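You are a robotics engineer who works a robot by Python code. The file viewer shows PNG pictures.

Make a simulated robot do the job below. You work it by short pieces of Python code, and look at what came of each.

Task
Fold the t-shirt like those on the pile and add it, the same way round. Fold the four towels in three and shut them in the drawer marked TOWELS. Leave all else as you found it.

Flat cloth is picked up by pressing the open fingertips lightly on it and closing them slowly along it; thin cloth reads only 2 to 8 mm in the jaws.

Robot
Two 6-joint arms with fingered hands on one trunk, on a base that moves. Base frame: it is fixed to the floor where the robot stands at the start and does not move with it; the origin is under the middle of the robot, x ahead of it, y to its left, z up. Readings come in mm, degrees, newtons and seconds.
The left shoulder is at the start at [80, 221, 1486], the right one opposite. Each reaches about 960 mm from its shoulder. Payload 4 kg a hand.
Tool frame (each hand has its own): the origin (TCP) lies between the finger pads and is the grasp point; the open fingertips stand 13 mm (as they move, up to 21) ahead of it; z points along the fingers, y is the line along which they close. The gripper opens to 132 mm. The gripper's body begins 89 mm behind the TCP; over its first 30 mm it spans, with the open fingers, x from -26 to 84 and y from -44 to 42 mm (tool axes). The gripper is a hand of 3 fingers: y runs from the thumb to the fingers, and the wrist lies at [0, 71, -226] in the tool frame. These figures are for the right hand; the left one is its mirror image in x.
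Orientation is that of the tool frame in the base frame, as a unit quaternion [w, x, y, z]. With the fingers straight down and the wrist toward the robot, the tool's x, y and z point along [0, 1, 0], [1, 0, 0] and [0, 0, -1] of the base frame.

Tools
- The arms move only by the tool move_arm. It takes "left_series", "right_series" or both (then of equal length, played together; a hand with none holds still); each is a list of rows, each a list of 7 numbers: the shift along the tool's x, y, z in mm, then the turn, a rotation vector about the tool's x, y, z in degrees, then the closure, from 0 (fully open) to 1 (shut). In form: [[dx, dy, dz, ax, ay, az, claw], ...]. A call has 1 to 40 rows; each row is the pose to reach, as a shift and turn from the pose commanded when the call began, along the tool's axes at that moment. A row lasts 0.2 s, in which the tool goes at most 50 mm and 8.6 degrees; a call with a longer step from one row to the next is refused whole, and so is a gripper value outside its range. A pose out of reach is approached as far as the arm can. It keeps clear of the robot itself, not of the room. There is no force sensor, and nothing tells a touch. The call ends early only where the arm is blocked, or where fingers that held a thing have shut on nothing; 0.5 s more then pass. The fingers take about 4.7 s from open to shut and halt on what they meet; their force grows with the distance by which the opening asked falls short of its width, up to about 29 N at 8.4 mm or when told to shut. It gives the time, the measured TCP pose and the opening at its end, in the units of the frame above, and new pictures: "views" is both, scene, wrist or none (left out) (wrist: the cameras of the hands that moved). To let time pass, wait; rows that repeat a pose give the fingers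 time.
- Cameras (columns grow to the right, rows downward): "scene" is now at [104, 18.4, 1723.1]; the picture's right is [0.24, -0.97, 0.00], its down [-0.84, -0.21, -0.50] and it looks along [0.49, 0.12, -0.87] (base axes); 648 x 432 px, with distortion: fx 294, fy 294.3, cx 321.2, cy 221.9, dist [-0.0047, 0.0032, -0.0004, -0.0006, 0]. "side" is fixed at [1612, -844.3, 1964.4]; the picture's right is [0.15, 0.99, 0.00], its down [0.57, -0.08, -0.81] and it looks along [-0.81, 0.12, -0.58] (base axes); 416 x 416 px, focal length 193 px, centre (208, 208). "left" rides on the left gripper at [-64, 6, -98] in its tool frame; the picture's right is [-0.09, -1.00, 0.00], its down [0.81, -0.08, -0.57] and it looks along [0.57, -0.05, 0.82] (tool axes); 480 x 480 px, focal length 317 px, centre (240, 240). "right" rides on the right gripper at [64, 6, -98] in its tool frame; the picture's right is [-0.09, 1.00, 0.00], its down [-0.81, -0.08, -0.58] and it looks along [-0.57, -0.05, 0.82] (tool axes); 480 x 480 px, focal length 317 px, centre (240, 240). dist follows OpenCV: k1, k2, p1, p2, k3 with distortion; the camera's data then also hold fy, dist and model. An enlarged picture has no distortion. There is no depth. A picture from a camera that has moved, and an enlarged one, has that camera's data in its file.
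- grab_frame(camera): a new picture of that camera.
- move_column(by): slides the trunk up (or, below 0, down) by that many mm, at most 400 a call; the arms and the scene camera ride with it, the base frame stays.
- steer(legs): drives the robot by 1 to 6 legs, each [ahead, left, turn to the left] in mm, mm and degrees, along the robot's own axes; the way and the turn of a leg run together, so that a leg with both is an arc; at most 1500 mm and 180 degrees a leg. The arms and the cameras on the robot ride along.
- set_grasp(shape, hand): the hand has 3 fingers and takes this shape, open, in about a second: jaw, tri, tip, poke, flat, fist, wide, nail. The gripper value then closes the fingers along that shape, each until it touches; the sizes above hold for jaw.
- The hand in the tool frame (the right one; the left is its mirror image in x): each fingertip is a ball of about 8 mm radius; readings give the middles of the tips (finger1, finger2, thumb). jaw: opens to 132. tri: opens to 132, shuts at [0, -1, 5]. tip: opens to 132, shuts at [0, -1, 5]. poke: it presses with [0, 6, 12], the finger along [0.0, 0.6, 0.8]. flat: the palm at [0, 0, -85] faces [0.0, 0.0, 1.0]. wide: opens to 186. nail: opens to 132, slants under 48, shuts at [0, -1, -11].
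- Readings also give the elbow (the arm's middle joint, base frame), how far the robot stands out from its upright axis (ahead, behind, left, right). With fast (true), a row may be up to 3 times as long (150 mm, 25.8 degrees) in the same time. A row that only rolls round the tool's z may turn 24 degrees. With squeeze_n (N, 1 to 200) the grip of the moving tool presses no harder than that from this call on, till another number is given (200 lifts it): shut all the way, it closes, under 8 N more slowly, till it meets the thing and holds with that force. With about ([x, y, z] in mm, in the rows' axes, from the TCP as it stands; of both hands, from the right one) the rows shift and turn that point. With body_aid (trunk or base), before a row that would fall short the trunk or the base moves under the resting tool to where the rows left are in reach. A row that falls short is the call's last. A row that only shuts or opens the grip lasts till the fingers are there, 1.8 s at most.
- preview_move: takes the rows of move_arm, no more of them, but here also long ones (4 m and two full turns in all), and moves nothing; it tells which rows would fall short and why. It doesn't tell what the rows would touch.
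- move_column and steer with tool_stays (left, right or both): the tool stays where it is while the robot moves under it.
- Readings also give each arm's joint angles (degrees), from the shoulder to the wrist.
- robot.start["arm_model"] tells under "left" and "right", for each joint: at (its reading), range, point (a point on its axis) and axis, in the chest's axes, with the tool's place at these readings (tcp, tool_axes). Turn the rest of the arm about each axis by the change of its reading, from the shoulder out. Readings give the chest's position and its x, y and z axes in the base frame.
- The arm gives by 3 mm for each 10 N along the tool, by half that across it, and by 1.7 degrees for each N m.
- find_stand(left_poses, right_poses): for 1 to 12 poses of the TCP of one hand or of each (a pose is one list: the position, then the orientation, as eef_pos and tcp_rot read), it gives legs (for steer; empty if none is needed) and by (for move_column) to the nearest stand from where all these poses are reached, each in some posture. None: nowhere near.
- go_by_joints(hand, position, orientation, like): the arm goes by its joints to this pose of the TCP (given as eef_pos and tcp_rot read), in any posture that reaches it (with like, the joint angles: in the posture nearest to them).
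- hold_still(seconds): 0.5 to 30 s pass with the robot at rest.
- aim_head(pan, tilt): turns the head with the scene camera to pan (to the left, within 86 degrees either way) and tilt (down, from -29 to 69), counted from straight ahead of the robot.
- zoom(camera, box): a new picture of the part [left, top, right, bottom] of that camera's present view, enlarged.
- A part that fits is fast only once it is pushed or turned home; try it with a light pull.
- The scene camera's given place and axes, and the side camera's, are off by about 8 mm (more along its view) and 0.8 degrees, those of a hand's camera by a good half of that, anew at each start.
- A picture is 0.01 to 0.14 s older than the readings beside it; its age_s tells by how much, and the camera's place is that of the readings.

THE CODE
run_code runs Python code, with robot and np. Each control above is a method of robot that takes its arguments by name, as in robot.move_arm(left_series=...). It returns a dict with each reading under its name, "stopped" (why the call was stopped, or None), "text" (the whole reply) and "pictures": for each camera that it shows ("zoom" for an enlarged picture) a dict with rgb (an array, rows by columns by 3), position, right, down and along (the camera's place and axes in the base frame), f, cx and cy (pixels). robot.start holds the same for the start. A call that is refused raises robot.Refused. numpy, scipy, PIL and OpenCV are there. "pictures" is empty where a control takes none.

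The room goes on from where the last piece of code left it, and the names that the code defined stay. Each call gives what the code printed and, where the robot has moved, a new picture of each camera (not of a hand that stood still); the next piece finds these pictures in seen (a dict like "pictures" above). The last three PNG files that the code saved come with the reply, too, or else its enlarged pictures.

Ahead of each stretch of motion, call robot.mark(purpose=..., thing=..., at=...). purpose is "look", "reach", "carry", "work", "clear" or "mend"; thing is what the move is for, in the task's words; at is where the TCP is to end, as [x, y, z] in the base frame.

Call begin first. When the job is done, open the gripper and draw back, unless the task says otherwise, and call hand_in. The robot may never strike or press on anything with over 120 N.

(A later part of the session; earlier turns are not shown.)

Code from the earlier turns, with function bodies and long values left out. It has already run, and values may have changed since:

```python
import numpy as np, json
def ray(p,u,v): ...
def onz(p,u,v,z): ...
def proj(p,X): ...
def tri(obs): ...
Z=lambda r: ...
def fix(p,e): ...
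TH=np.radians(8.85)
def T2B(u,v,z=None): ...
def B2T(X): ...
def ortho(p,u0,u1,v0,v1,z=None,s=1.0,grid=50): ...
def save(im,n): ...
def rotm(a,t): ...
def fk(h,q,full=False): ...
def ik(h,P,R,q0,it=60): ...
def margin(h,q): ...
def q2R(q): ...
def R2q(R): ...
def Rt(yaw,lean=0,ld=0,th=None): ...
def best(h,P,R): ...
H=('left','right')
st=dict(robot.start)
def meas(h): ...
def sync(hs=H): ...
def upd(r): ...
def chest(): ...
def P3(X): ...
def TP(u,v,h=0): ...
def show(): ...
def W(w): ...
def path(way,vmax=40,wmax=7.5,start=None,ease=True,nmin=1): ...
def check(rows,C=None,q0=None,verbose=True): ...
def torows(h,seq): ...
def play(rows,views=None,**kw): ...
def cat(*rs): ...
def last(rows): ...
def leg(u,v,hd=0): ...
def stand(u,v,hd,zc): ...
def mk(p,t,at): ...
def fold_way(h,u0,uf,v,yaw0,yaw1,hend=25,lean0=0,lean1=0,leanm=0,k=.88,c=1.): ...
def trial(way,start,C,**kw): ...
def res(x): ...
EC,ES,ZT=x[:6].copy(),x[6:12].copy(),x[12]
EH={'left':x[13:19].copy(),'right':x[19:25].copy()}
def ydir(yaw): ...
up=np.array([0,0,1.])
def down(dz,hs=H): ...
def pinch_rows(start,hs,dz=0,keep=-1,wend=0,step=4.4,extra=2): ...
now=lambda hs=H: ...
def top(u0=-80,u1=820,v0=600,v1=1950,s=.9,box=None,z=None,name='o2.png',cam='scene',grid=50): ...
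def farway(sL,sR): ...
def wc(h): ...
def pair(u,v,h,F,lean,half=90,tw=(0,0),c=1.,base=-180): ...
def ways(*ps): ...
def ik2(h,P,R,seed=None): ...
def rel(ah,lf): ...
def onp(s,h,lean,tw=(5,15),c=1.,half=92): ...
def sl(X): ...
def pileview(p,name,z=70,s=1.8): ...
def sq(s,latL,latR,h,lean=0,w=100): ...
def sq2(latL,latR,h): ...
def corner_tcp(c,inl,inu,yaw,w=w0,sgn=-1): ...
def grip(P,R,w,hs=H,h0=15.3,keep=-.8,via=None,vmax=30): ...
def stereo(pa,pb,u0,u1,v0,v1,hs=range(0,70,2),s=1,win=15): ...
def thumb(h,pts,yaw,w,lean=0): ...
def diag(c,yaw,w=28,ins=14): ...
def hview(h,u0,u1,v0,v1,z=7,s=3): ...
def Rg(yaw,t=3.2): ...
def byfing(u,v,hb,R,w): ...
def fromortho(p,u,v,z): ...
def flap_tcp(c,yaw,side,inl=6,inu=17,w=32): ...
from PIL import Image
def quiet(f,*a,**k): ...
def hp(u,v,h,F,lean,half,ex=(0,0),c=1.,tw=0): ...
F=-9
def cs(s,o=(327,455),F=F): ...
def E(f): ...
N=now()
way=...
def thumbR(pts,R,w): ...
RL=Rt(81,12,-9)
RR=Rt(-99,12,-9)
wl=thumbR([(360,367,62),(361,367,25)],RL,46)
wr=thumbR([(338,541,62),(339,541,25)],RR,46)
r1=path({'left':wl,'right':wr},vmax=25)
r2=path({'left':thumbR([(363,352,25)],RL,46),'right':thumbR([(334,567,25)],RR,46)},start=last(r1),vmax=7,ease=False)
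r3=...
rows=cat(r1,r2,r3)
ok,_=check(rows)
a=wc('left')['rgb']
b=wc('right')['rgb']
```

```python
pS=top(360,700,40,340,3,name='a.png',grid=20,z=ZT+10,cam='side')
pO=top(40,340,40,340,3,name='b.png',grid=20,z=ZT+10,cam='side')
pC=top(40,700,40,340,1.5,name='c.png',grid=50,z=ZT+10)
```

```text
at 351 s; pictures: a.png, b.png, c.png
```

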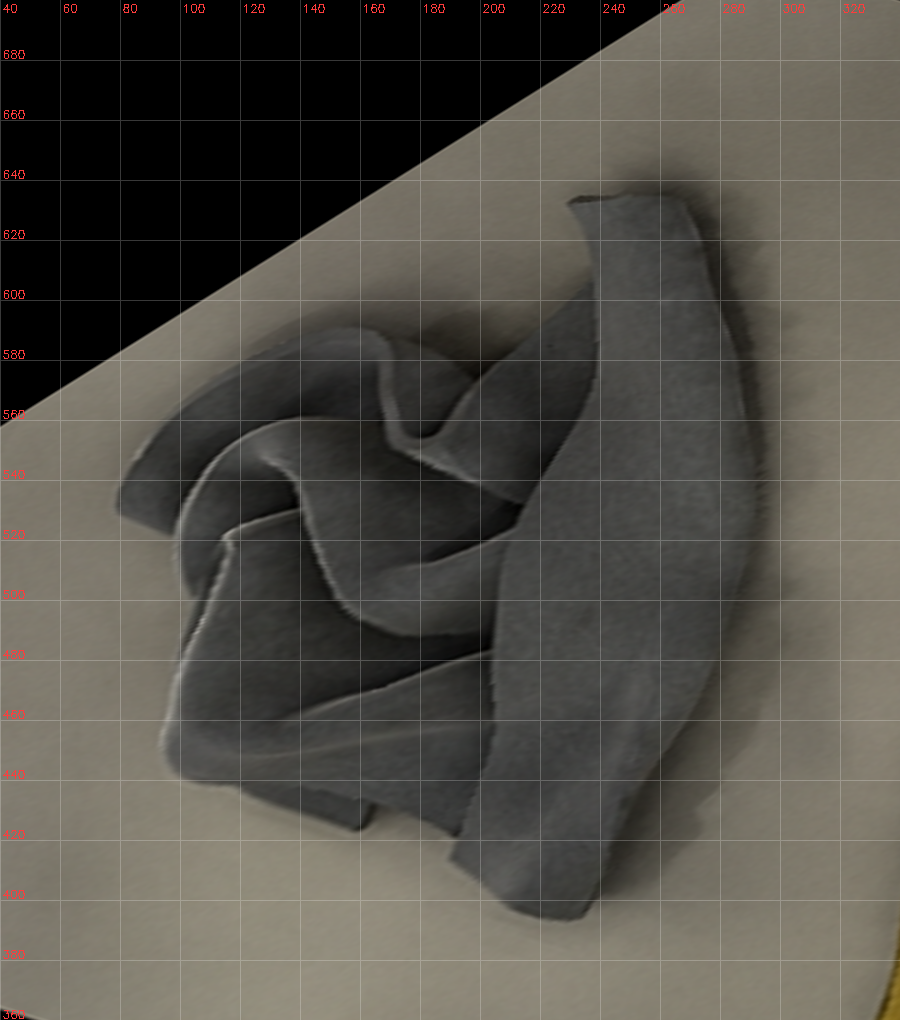

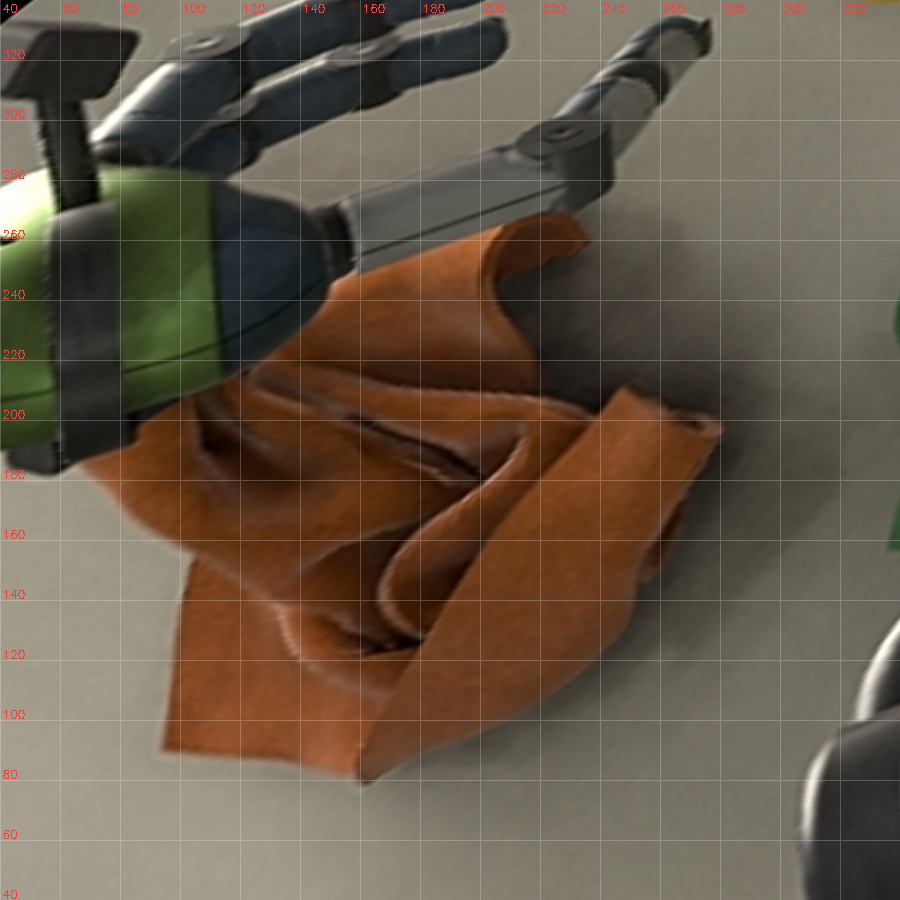

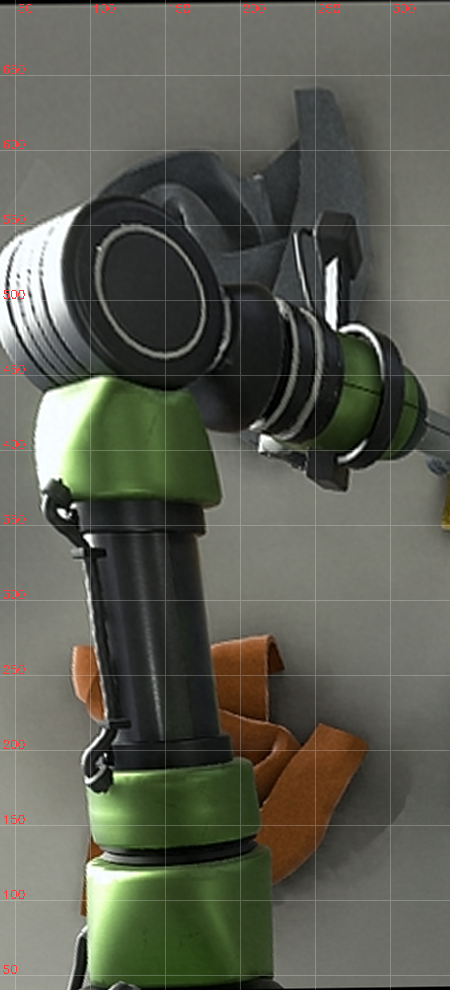

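```python
print({k:v for k,v in st.items() if k not in('pictures','text') and not k.startswith(('left_j','right_j'))})
print(robot.start['text'][:1500])
s_=robot.start['pictures']['side']['rgb']
Image.fromarray(s_).resize((1248,1248),Image.BICUBIC).save('a.png')
z=robot.zoom(camera='side',box=[240,170,380,310])['pictures']['zoom']['rgb'];Image.fromarray(z).resize((900,900)).save('b.png')
```

```text
{'stopped': None, 'clock': 350.7, 'left_eef_pos': [1007.4, 205.7, 896.5], 'left_tcp_rot': [0.105, 0.001, 0.994, 0.0], 'left_gripper_width': 45.7, 'left_shape': 'jaw', 'left_fingertips': [[-12.1, 30.2, 5.3], [12.6, 29.7, 5.1], [0.2, -32.0, 3.8]], 'left_elbow': [627.0, 213.0, 1054.0], 'right_eef_pos': [1014.2, -90.1, 896.0], 'right_tcp_rot': [0.0, 0.994, 0.001, 0.107], 'right_gripper_width': 45.7, 'right_shape': 'jaw', 'right_fingertips': [[11.6, 31.4, 5.1], [-12.0, 30.9, 4.4], [-0.1, -31.1, 3.3]], 'right_elbow': [634.0, -237.0, 1059.0], 'trunk travel left (down, up)': [-682.0, 158.0], 'robot x, y, heading': [583.1, -17.6, 9.2], 'stands out': [520.0, 290.0, 290.0, 300.0], 'chest position': [582.4, -17.3, 1430.3], 'chest axes': [[0.9874, 0.1581, -0.0012], [-0.1581, 0.9874, 0.0], [0.0012, 0.0002, 1.0]], 'head pan, tilt': [0.0, 58.0], 'arm_model': {'left': {'at': [10.69, 18.34, 0.0, 55.55, -7.43, -113.14, -11.14], 'range': [[-107.0, 107.0], [-66.0, 124.0], [0.0, 0.0], [2.0, 147.0], [-164.0, 164.0], [-115.0, 115.0], [-172.0, 172.0]], 'point': [[76.3, 219.9, 104.1], [76.5, 220.0, 0.4], [111.5, 226.6, -106.3], [228.6, 248.7, -343.2], [321.7, 266.3, -409.8], [541.4, 307.8, -473.8], [496.6, 307.8, -527.6]], 'axis': [[-0.0024, -0.0006, 1.0], [0.1855, -0.9827, -0.0001], [0.0, 0.0, 0.0], [0.1855, -0.9827, -0.0001], [-0.9447, -0.1783, 0.2753], [0.1489, -0.981, -0.1245], [0.64, -0.0004, 0.7684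]], 'slides': [False, False, False, False, False, False, False], 'tcp': [471.6, 307.9, -699.7], 'tool_axes': [[-0.0004, 1.0, 0.0008], [1.0, 0.0004, 0.0037], [0.0037, 0.0008, -1.0]]}, 'right': {'at': [-21.95, 10.69, 0.0, 66.26, 15.23, -113.99, 23.47], 'range': [[-107.0, 107.0], [-66.0, 124.0], [0.0, 0.0], [2.0, 147.0], [-164.0, 164.0], [-115.0, 115.0], [-172.0, 172.0]], 'point': [[76.3, -221.8, 103.8], [76.5, -221.7, 0.2], [96.1, -213.8, -110.3], [176.4, -181.6, -361.0], [267.5, -144.9, -422.5], [477.8, -60.1, -474.4], [433.0, -60.1, -528.2]], 'axis': [[0.0024, 0.0006, -1.0], [0.3738, -0.9275, 0.0003], [0.0, 0.0, 0.0], [0.3738, -0.9275, 0.0003], [0.9041, 0.3643, -0.2235], [0.3063, -0.917, -0.2557], [-0.6399, 0.0006, -0.7684]], 'slides': [False, False, False, False, False, False, False], 'tcp': [407.9, -59.9, -700.3], 'tool_axes': [[-0.0003, 1.0, 0.001], [1.0, 0.0003, 0.0037], [0.0037, 0.001, -1.0]]}}, "left joints allow a turn about the tool's z of": [20.0, -80.0], "right joints allow a turn about the tool's z of": [60.0, -40.0], 'cut short': 'leg 1'}
clock: 0.0
left_eef_pos: [475.3, 308.9, 783.1]
left_tcp_rot: [-0.001, 0.707, 0.707, -0.001]
left_gripper_width: 131.8
left_shape: jaw
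left_fingertips: [[-11.7, 73.6, 4.9], [12.2, 74.1, 5.9], [-0.2, -75.7, 4.2]]
left_joint angles: [10.7, 18.3, 0.0, 55.5, -7.4, -113.1, -11.1]
left_elbow: [231.0, 249.0, 1142.0]
right_eef_pos: [411.6, -59.0, 783.2]
right_tcp_rot: [-0.001, 0.707, 0.707, -0.001]
right_gripper_width: 131.8
right_shape: jaw
right_fingertips: [[12.7, 73.4, 5.0], [-12.3, 74.4, 5.4], [-0.2, -75.0, 3.8]]
right_joint angles: [-22.0, 10.7, 0.0, 66.3, 15.2, -114.0, 23.5]
right_elbow: [179.0, -181.0, 1124.0]
trunk travel left (down, up): [-738.0, 102.0]
robot x, y, heading: [-0.9, -2.7, -0.0]
stands out: [610.0, 290.0, 350.0, 310.0]
chest position: [3.5, 0.9, 1485.5]
chest axes: [[1.0, 0.0, -0.0024], [0.0, 1.0, -0.0006], [0.0024, 0.0006, 1.0]]
head pan, tilt: [14.0, 59.8]
at 351 s; pictures: a.png, b.png
```

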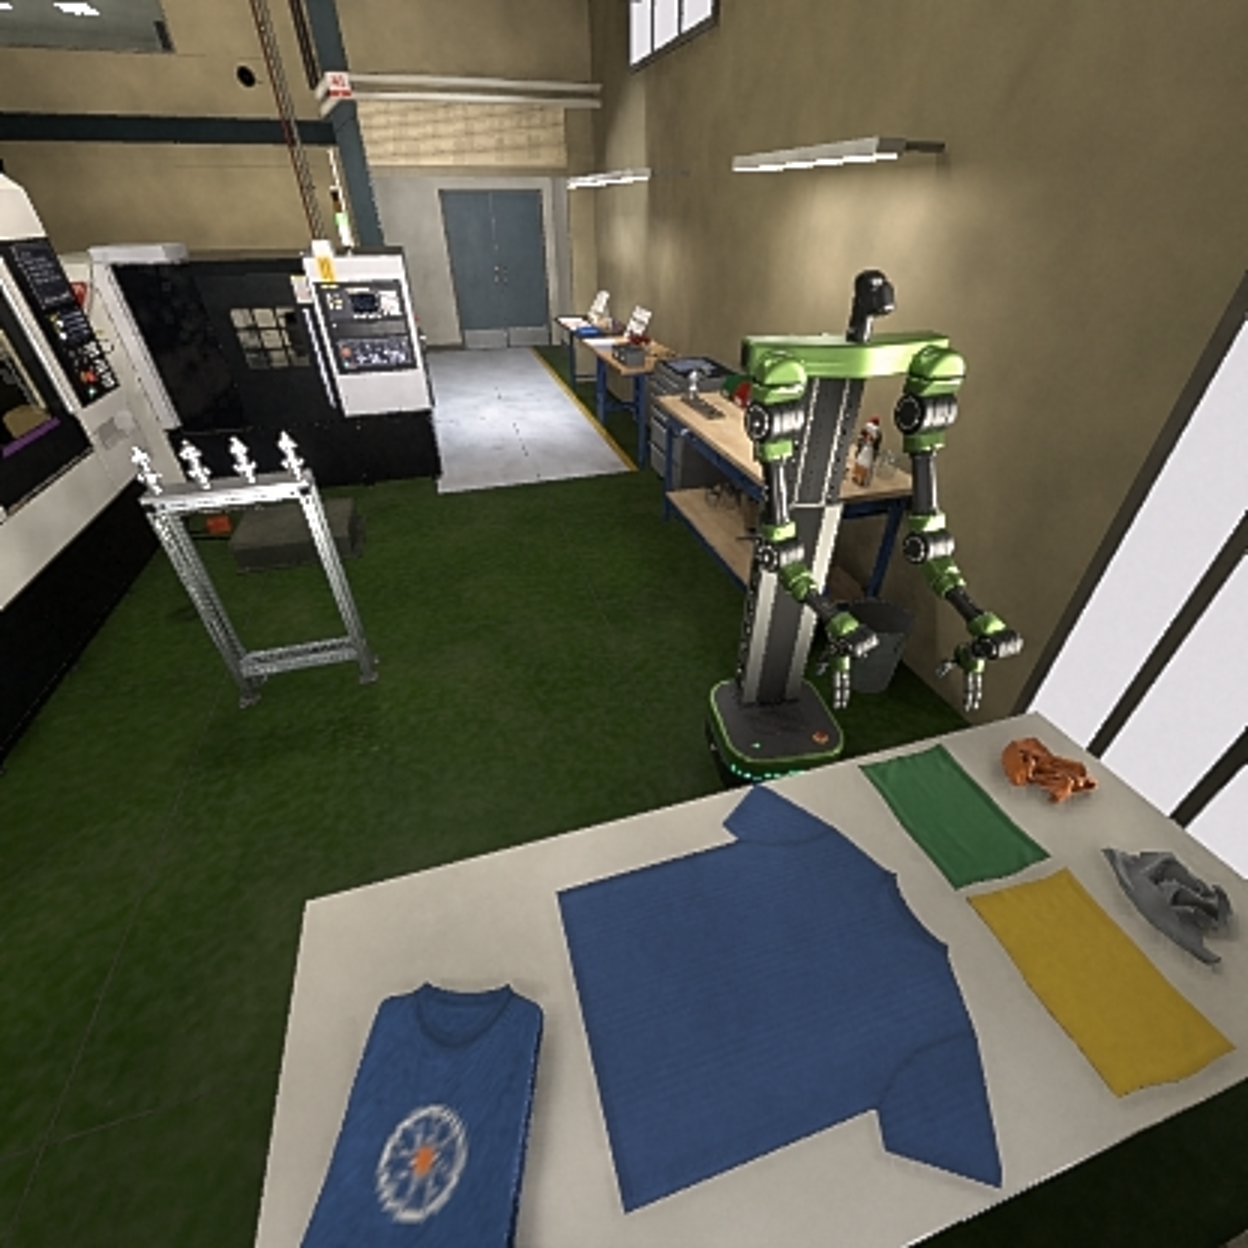

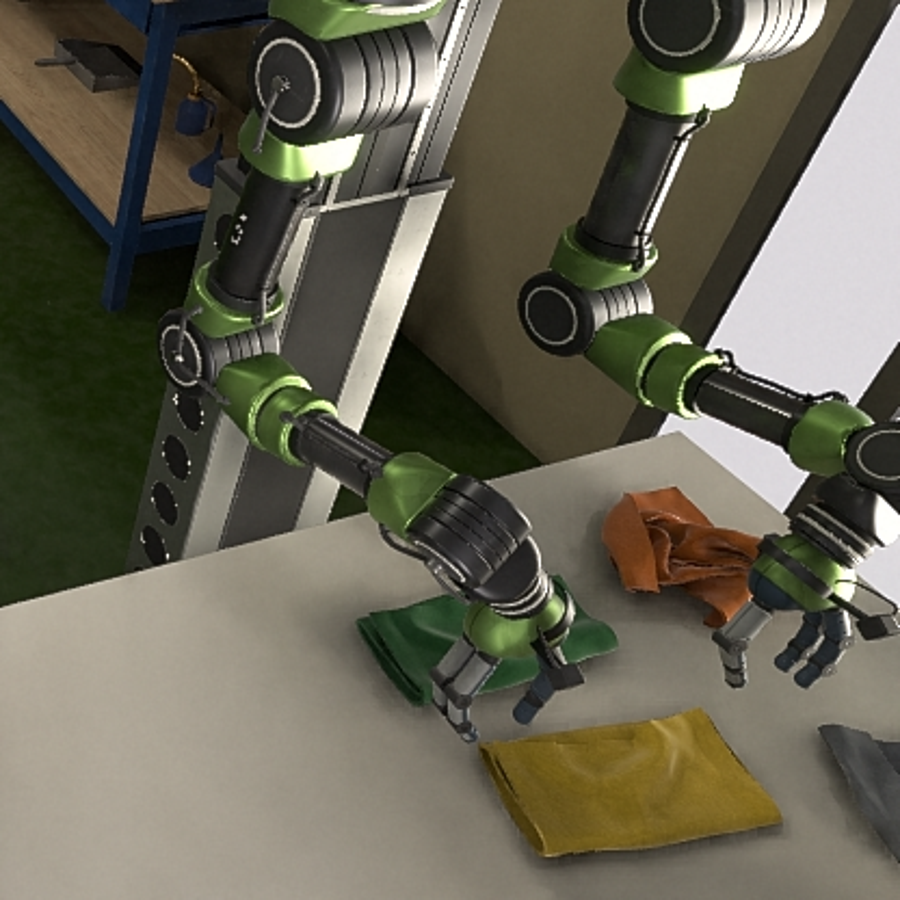

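```python
ps=fix(robot.start['pictures']['side'],ES)
for z in (200,280,350):
    print(z,[np.round(onz(ps,x/3,y/3,z)[:2]).tolist() for x,y in [(710,692),(724,745),(745,761),(790,763),(828,757),(843,742),(815,690)]])
sc=robot.start['pictures']['scene']['rgb']
Image.fromarray(sc).resize((1296,864),Image.BICUBIC).save('a.png')
Image.fromarray(robot.start['pictures']['left']['rgb']).resize((960,960),Image.BICUBIC).save('b.png')
Image.fromarray(robot.start['pictures']['right']['rgb']).resize((960,960),Image.BICUBIC).save('c.png')
```

```text
200 [[-228.0, -208.0], [83.0, -233.0], [175.0, -176.0], [210.0, -6.0], [203.0, 152.0], [138.0, 245.0], [-172.0, 258.0]]
280 [[-145.0, -237.0], [153.0, -261.0], [240.0, -206.0], [274.0, -44.0], [267.0, 107.0], [205.0, 195.0], [-91.0, 208.0]]
350 [[-72.0, -262.0], [213.0, -286.0], [297.0, -233.0], [330.0, -78.0], [323.0, 67.0], [263.0, 152.0], [-20.0, 164.0]]
at 351 s; pictures: a.png, b.png, c.png
```

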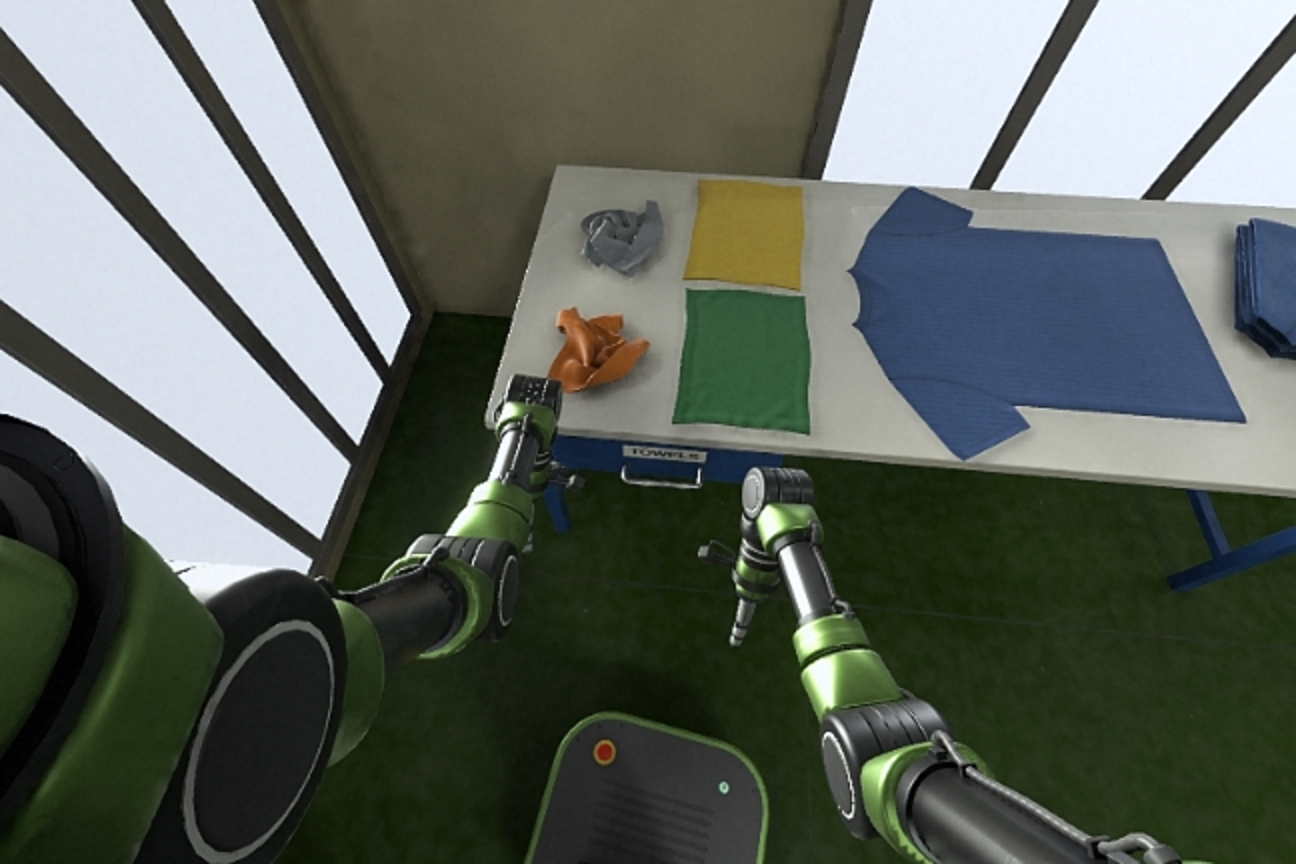

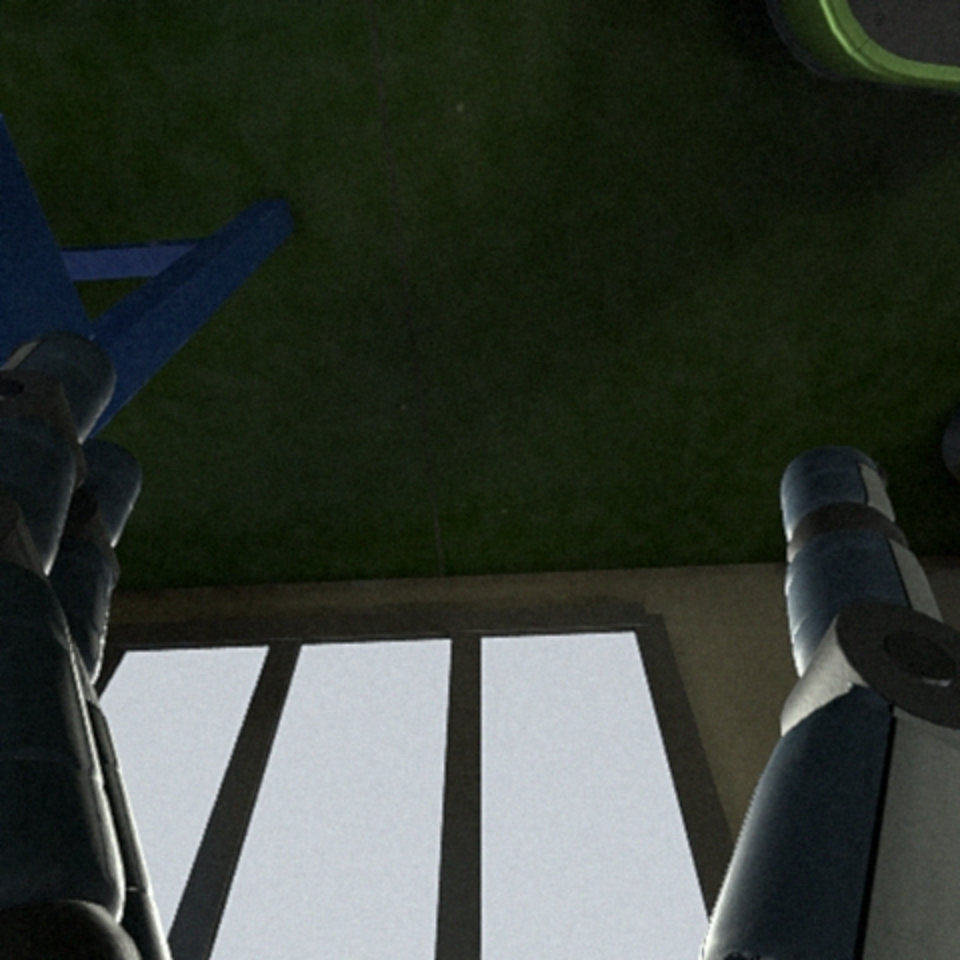

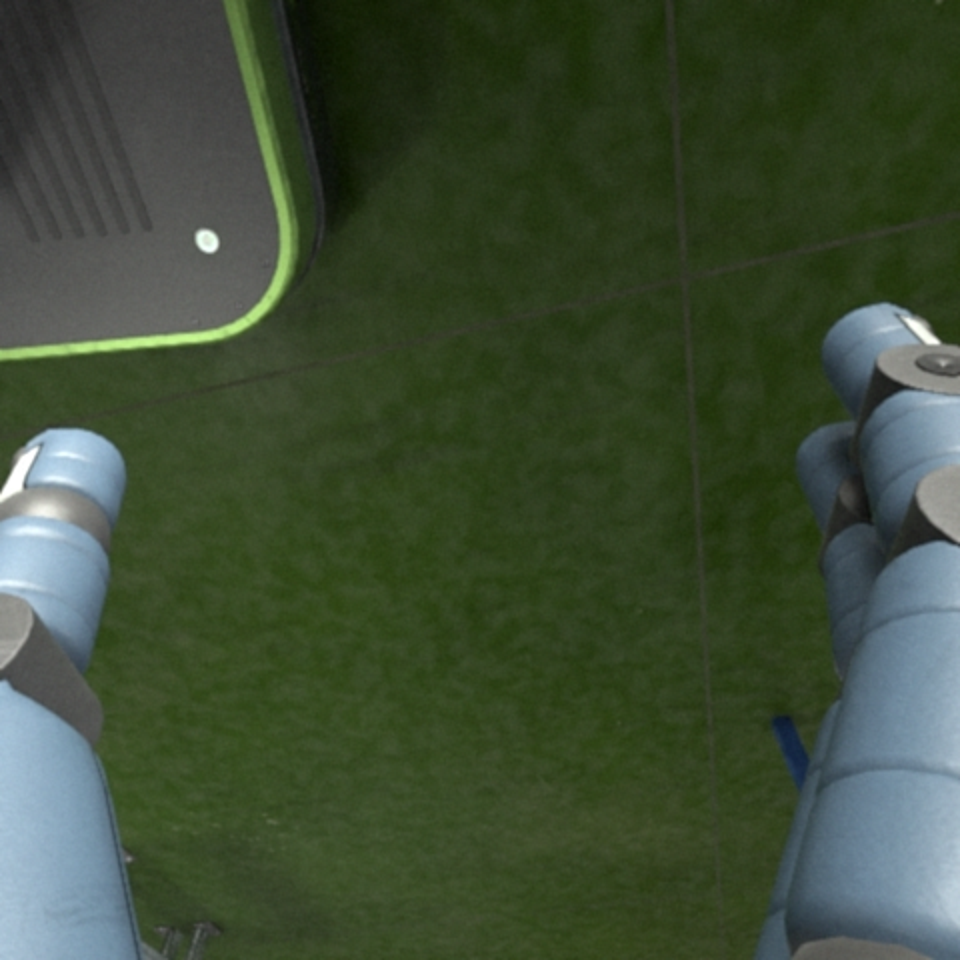

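```python
pc=fix(robot.start['pictures']['scene'],EC)
for x,y in [(435,314),(335,570),(561,530),(1175,588)]:
    print((x,y),P3(onz(pc,x/2,y/2,0)).round(0))
pl=fix(robot.start['pictures']['left'],EH['left'])
for x,y in [(275,205),(200,580),(900,560)]:
    print((x,y),P3(onz(pl,x/2,y/2,0)).round(0))
print('leg foot',P3(tri([(pc,561/2,530/2),(pl,278/2,207/2)])[0]) if True else 0)
```

```text
(435, 314) [ 954. -621. -797.]
(335, 570) [ -80. -640. -797.]
(561, 530) [ 113.   19. -797.]
(1175, 588) [ 105. 1856. -797.]
(275, 205) [ 123.   32. -797.]
(200, 580) [ 431. -618. -797.]
(900, 560) [-888. -656. -797.]
leg foot [ 141.696   10.594 -870.69 ]
at 351 s; pictures: none, as the robot has not moved
```

```python
def stand(u,v,hd,z):
    a=TH+np.radians(hd);c=T2B(u,v).copy();c=np.array([c[0],c[1],z],float)
    return c,np.array([[np.cos(a),-np.sin(a),0],[np.sin(a),np.cos(a),0],[0,0,1.]])
G={'left':(TP(107,125,16),Rg(90),1.),'right':(TP(178,245,30),Rg(-34),1.)}
for cz in (1430,1490):
    C=stand(-260,200,0,cz)
    way=ways({'left':(TP(120,115,90),Rt(92,10,0),1.),'right':(TP(175,255,110),Rt(-55,10,0),1.)},hp(230,185,250,0,30,86),hp(330,185,390,0,50,88),hp(300,185,320,0,45,88),hp(100,185,120,0,20,88),hp(200,185,30,0,0,88))
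    trial(way,G,C)
    S=hp(322,185,16,0,0,84)
    way=ways(hp(312,185,55,0,10,86),hp(262,185,94,0,35,87),hp(202,185,92,0,60,88),hp(156,185,52,0,75,88))
    trial(way,S,C)
```

```text
 start left [-17. -12.   0. 106.  35. -83. 106.] 0 elbow [  38.  232. -374.]
 start right [ -19.    8.    0.   87.   32. -115.   62.] 1 elbow [ 162. -192. -366.]
left n 30 bad [] margin 10 dq 10 elbow h 256 end q [-7, 1, 0, 95, 40, -90, 99]
right n 30 bad [] margin 0 dq 10 elbow h 256 end q [-11, 1, 0, 94, 39, -87, 103]
arm-arm 133
 start left [ -6.  21.   0.  67.  40. -84.  93.] 0 elbow [ 244.  203. -337.]
 start right [ -9.  21.   0.  65.  40. -82.  95.] 0 elbow [ 247. -194. -335.]
left n 12 bad [] margin 30 dq 34 elbow h 256 end q [-21, -31, 0, 96, 124, -24, -30]
right n 12 bad [] margin 16 dq 56 elbow h 256 end q [-33, -29, 0, 95, 148, -15, -51]
arm-arm 169
 start left [-17. -11.   0.  95.  36. -75. 100.] 0 elbow [  45.  230. -375.]
 start right [ -19.    9.    0.   76.   30. -106.   56.] 0 elbow [ 168. -190. -364.]
left n 30 bad [] margin 18 dq 10 elbow h 316 end q [-7, 1, 0, 84, 40, -82, 93]
right n 30 bad [] margin 9 dq 10 elbow h 316 end q [-11, 2, 0, 83, 40, -79, 96]
arm-arm 133
 start left [ -6.  24.   0.  51.  42. -75.  85.] 0 elbow [ 263.  202. -327.]
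 start right [ -9.  25.   0.  50.  42. -72.  87.] 0 elbow [ 266. -191. -324.]
left n 12 bad [] margin 26 dq 32 elbow h 316 end q [-21, -26, 0, 80, 138, -30, -46]
right n 12 bad [] margin 4 dq 44 elbow h 316 end q [-33, -24, 0, 80, 160, -24, -64]
arm-arm 169
at 351 s; pictures: none, as the robot has not moved
```

```python
mk('reach','orange towel',TP(107,125,16))
upd(robot.steer(legs=[leg(-260,188,0)]));sync();show()
pO=top(40,340,40,340,3,name='a.png',grid=20,z=ZT+10)
pO2=top(40,340,40,340,3,name='b.png',grid=20,z=ZT+10,cam='side')
```

```text
left uvh [194.3  36.5  99.2] err [0. 0. 0.] w 45.7 tips [[-12.1, 30.2, 5.3], [12.6, 29.7, 5.1], [0.2, -32.0, 3.8]] q [1, -5, 0, 112, 42, -100, 85]
right uvh [153.  329.6  99.9] err [0. 0. 0.] w 45.7 tips [[11.6, 31.4, 5.1], [-12.0, 30.9, 4.4], [-0.1, -31.1, 3.3]] q [-4, -15, 0, 121, 36, -85, 102]
robot uv [-261.  189.] hd -0.2 chest 1430.3 t 352.7
at 353 s; pictures: scene, right, left, side, a.png, b.png
```

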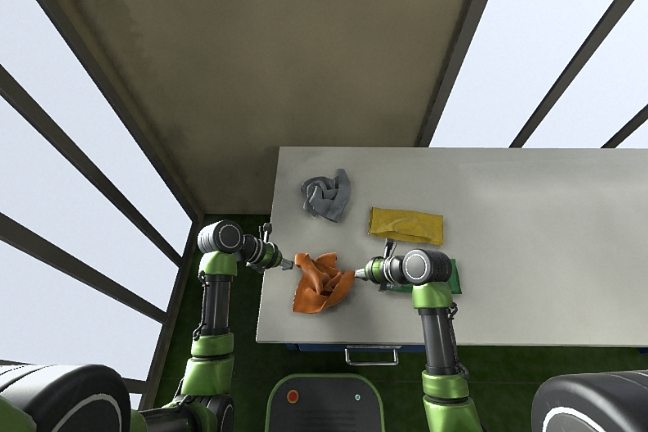

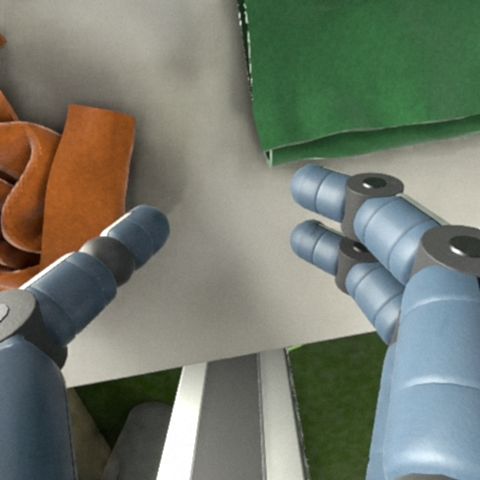

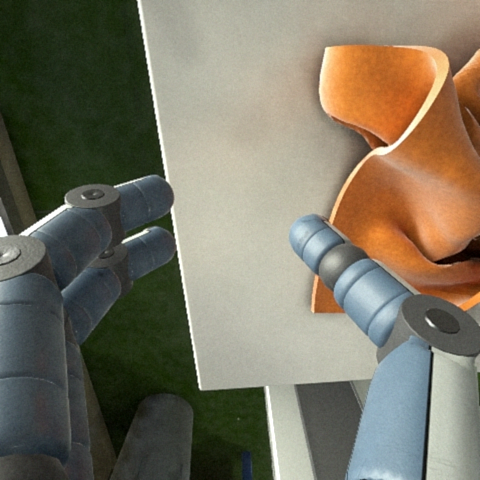

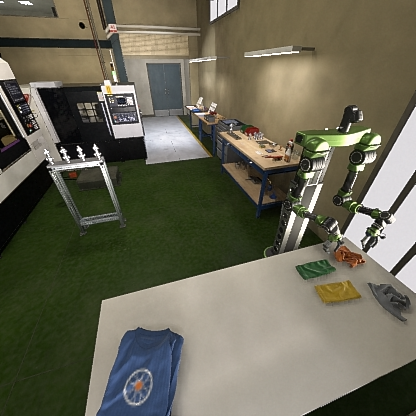

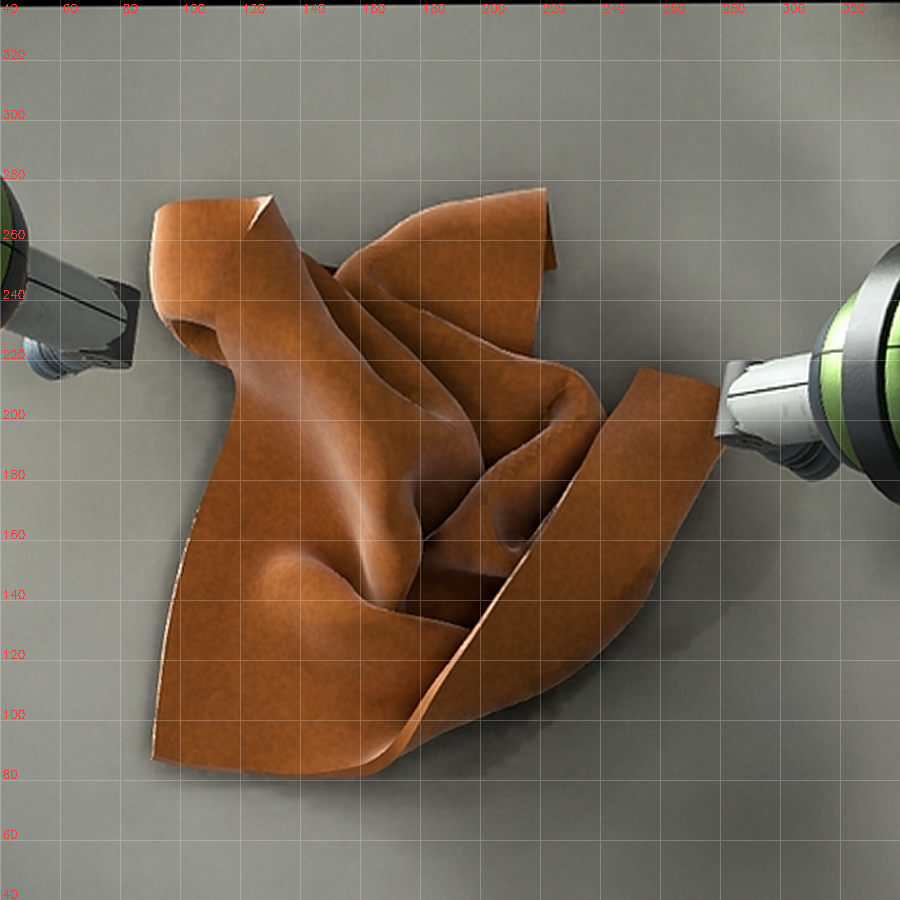

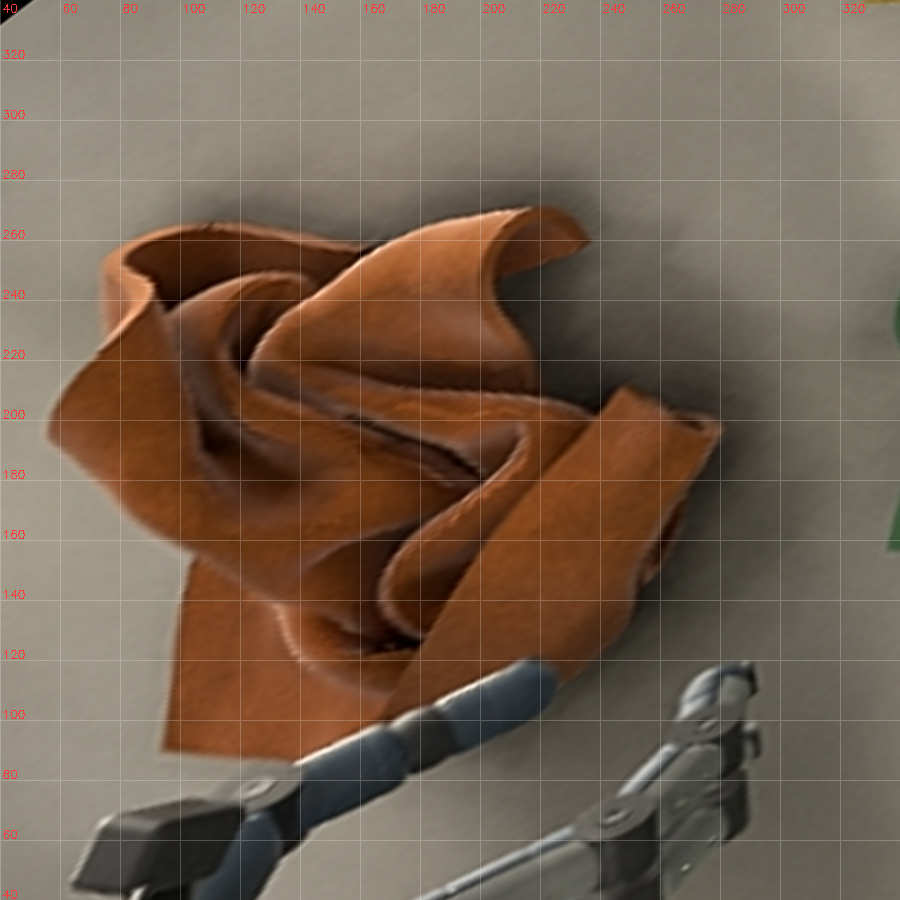

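```python
zr=fix(Z(robot.zoom(camera='right',box=[0,70,220,290])),EH['right']);print(zr['rgb'].shape)
Image.fromarray(zr['rgb']).resize((960,960),Image.BICUBIC).save('a.png')
zs=robot.zoom(camera='side',box=[335,238,372,275]);zs=fix(Z(zs),ES)
Image.fromarray(np.clip(zs['rgb']*1.4,0,255).astype(np.uint8)).resize((960,960),Image.BICUBIC).save('b.png')
pr=wc('right')
def ray_pt(p,u,v,z): 
    x=proj(p,[TP(u,v,z)])[0];return (p,x[0],x[1])
def tri2(*obs):
    X,r=tri(list(obs));return P3(X).round(1),r
print('C2',tri2(ray_pt(pO,217.5,253,10),ray_pt(pO2,211.5,249,10),(pr,70,104)))
print('nose',tri2(ray_pt(pO2,197,281,10),(pr,134,117)))
print('far corner',tri2(ray_pt(pO,251,225.5,10),ray_pt(pO2,260,237,10)))
print('C1',tri2(ray_pt(pO,87,91,10),ray_pt(pO2,90,94,10),(wc('left'),312,312)))
```

```text
(480, 480, 3)
C2 (array([215.9, 251.8,  16.5]), [1.3, 3.4, 4.6])
nose (array([201.2, 282.2,  14.1]), [3.3, 3.3])
far corner (array([255.5, 226.2,  -0.1]), [0.3, 0.3])
C1 (array([88. , 89.4,  5.4]), [1.2, 0.7, 1.1])
at 353 s; pictures: a.png, b.png
```

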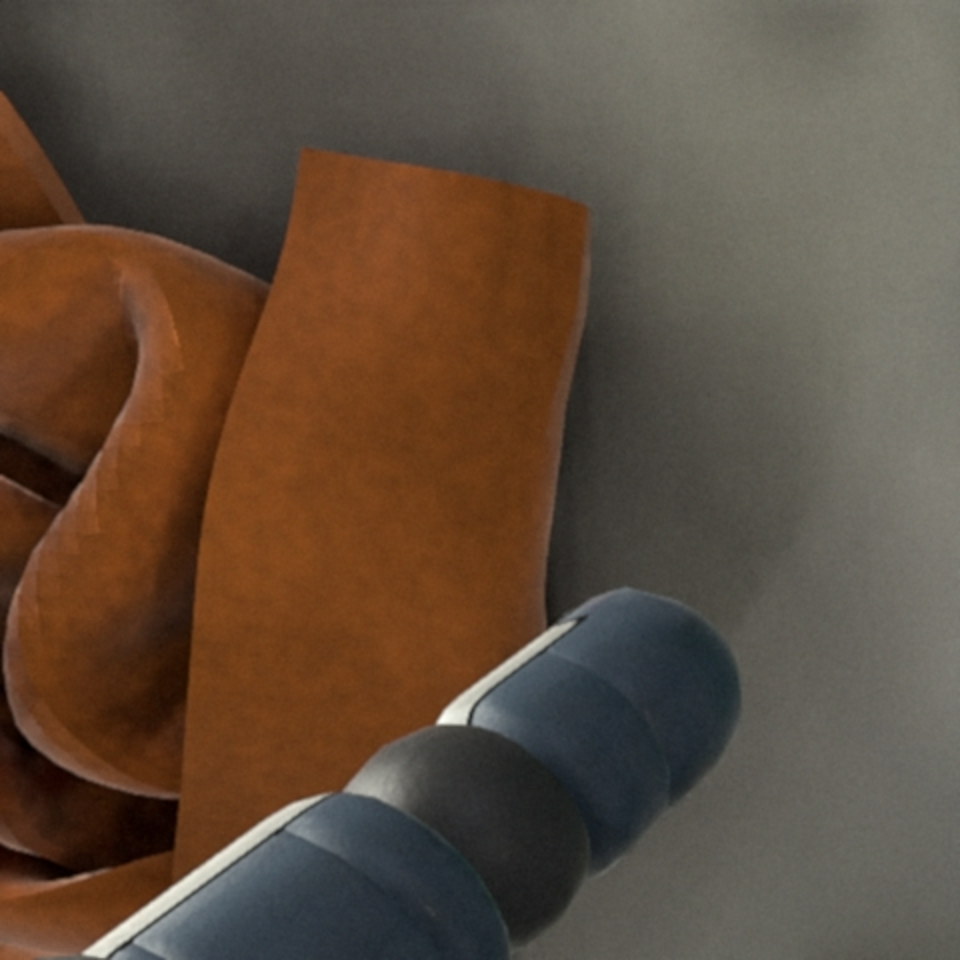

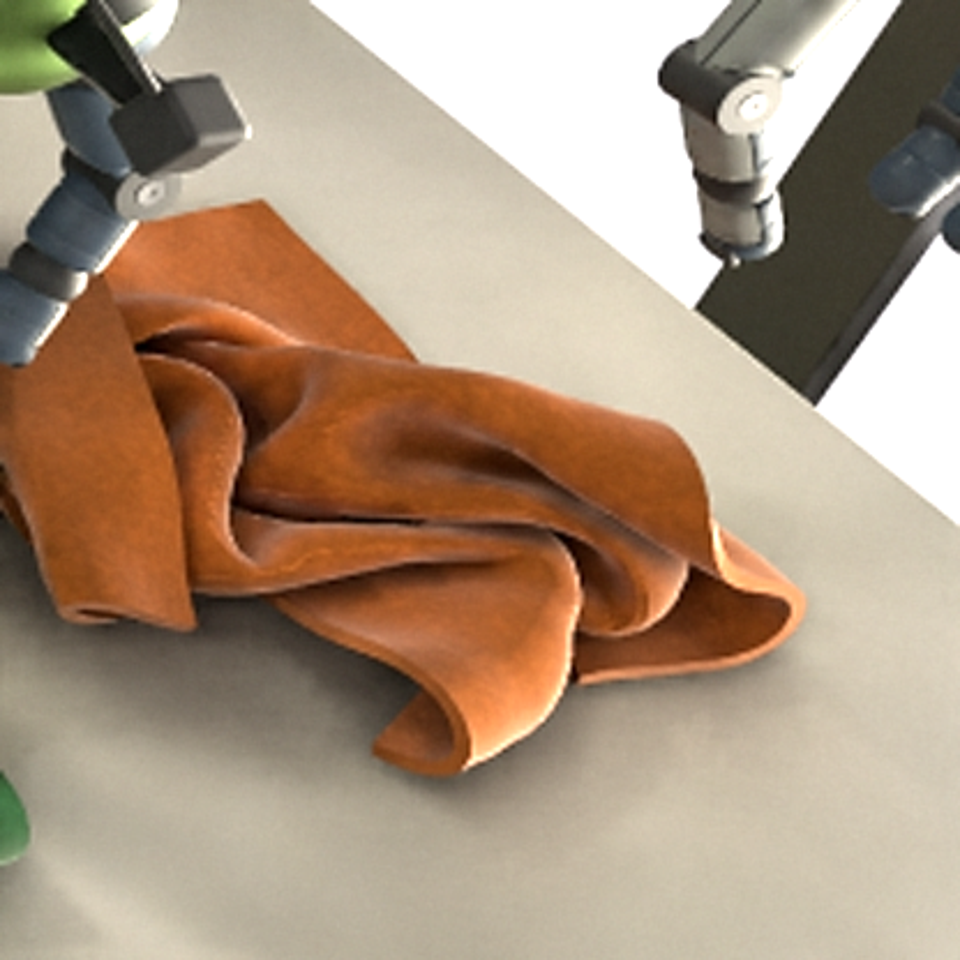

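```python
def hq(u,v,h,lean,half=88,yl=90,yr=-150,dr=(0,0),c=1.,F=0):
    C=TP(u,v,h);l=ydir(F+90)
    return {'left':(C+l*half,Rt(F+yl,lean,F),c),'right':(C-l*half+ydir(F)*dr[0]+up*dr[1],Rt(F+yr,lean,F),c)}
GL=flap_tcp((88,90),83,-1,inl=6,inu=17.5,w=34);print(P3(GL))
G={'left':(GL+up*16,Rg(83),1.),'right':(TP(197,256,23),Rt(-118,8,62),1.)}
for cz,ur in ((1430,-260),(1500,-260),(1560,-260),(1430,-380)):
  for ln in (50,70):
    C=stand(ur,189,0,cz)
    way=ways({'left':(TP(108,115,80),Rt(88,8,0),1.),'right':(TP(170,270,90),Rt(-128,10,0),1.)},hq(160,190,230,30,yr=-135),hq(160,190,385,ln,yr=-135),hq(90,190,370,ln,yr=-135),hq(130,190,310,ln-5,yr=-135),hq(310,190,125,25,yr=-140),hq(220,190,28,0,yr=-150))
    r,t=quiet(trial,way,G,C);print(cz,ur,ln,r[0]);print('\n'.join(t.splitlines()[2:]))
```

```text
[101.531 123.398   0.   ]
1430 -260 50 False
left n 28 bad [(8, 16), (9, 59), (10, 92), (11, 110), (12, 174), (13, 200), (14, 132), (15, 62), (16, 2)] margin 0 dq 13 elbow h 256 end q [-9, 4, 0, 91, 40, -88, 100]
right n 28 bad [(8, 22), (9, 70), (10, 103), (11, 112), (12, 153), (13, 154), (14, 105), (15, 46)] margin 0 dq 15 elbow h 256 end q [-16, -4, 0, 100, 11, -57, 163]
arm-arm 163
1430 -260 70 False
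left n 27 bad [(8, 38), (9, 76), (10, 102), (11, 103), (12, 123), (13, 137), (14, 93), (15, 27)] margin 0 dq 21 elbow h 257 end q [-9, 4, 0, 91, 40, -88, 100]
right n 27 bad [(8, 24), (9, 50), (10, 59), (11, 42), (12, 62), (13, 149), (14, 146), (15, 127)] margin 0 dq 41 elbow h 256 end q [-16, -4, 0, 100, 11, -57, 163]
arm-arm 163
1500 -260 50 False
left n 28 bad [(10, 33), (11, 46), (12, 87), (13, 94), (14, 38)] margin 0 dq 10 elbow h 327 end q [-9, 5, 0, 77, 40, -79, 92]
right n 28 bad [(10, 18), (11, 22), (12, 47), (13, 62), (14, 11)] margin 0 dq 20 elbow h 326 end q [-16, -3, 0, 87, 13, -46, 160]
arm-arm 163
1500 -260 70 False
left n 27 bad [(10, 9), (11, 1), (12, 9), (13, 14)] margin 0 dq 28 elbow h 326 end q [-9, 5, 0, 77, 40, -79, 92]
right n 27 bad [(11, 107), (12, 188), (13, 205), (14, 214), (15, 224), (16, 164)] margin 0 dq 68 elbow h 326 end q [-16, -3, 0, 87, 13, -46, 160]
arm-arm 163
1560 -260 50 False
left n 28 bad [(12, 1), (13, 1)] margin 0 dq 9 elbow h 386 end q [-9, 9, 0, 62, 43, -70, 84]
right n 28 bad [(12, 44), (13, 121), (14, 66)] margin 0 dq 28 elbow h 386 end q [-16, 0, 0, 73, 16, -35, 156]
arm-arm 163
1560 -260 70 False
left n 27 bad [] margin 8 dq 42 elbow h 387 end q [-9, 9, 0, 62, 43, -70, 84]
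right n 27 bad [(10, 124), (11, 232), (12, 246), (13, 243), (14, 256), (15, 274), (16, 264), (17, 5)] margin 0 dq 69 elbow h 386 end q [-16, 0, 0, 73, 16, -35, 156]
arm-arm 163
1430 -380 50 False
left n 28 bad [(12, 3), (13, 26)] margin 0 dq 9 elbow h 256 end q [-7, 24, 0, 64, 40, -84, 94]
right n 28 bad [(12, 9), (13, 29)] margin 0 dq 9 elbow h 256 end q [-12, 14, 0, 78, 14, -54, 158]
arm-arm 163
1430 -380 70 False
left n 27 bad [(13, 19)] margin 0 dq 11 elbow h 256 end q [-7, 24, 0, 64, 40, -84, 94]
right n 27 bad [] margin 3 dq 13 elbow h 256 end q [-12, 14, 0, 78, 14, -54, 158]
arm-arm 163
at 353 s; pictures: none, as the robot has not moved
```

```python
mk('reach','orange towel: two corners',GL+up*16)
RT=Rt(-118,8,62)
# thumb ball goes 6 mm inside the free edge, 14 mm from the side edge
def bythumb(u,v,hb,R,w): return TP(u,v,hb)-R@np.array([0,-(w+18)/2,4.])
GR=bythumb(200.5,250.5,22,RT,28);print(P3(GR))
way={'left':[(TP(125,85,95),Rt(82,7,20),W(38)),(GL+up*58,Rg(83),W(34))],'right':[(TP(180,292,95),Rt(-110,9,30),W(36)),(GR+up*42,RT,W(28))]}
rows=path(way,vmax=30);ok,_=check(rows);assert ok
play(rows);show()
a=hview('left',50,190,50,190,z=6.5,s=5);b=hview('right',130,270,190,330,z=17,s=5)
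save(np.hstack([a,b]),'a.png')
```

```text
[189.546 271.102  22.76 ]
left n 7 bad [] margin 15 dq 5 elbow h 256 end q [-19, -11, 0, 112, 36, -92, 106]
right n 7 bad [] margin 27 dq 4 elbow h 257 end q [-8, -8, 0, 107, 39, -71, 123]
arm-arm 171
left uvh [102.9 125.9  57.7] err [ 1.7 -2.3 -0.3] w 35.6 tips [[-11.6, 24.7, 4.9], [11.3, 25.9, 5.2], [0.1, -27.2, 4.5]] q [-19, -11, 0, 113, 36, -92, 106]
right uvh [191.2 273.6  63.6] err [ 2.  -2.2 -1.2] w 29.9 tips [[12.5, 21.8, 4.6], [-12.5, 21.6, 4.9], [0.5, -23.1, 5.0]] q [-9, -8, 0, 108, 39, -71, 124]
robot uv [-261.  189.] hd -0.2 chest 1430.3 t 354.6
at 355 s; pictures: scene, right, left, side, a.png
```

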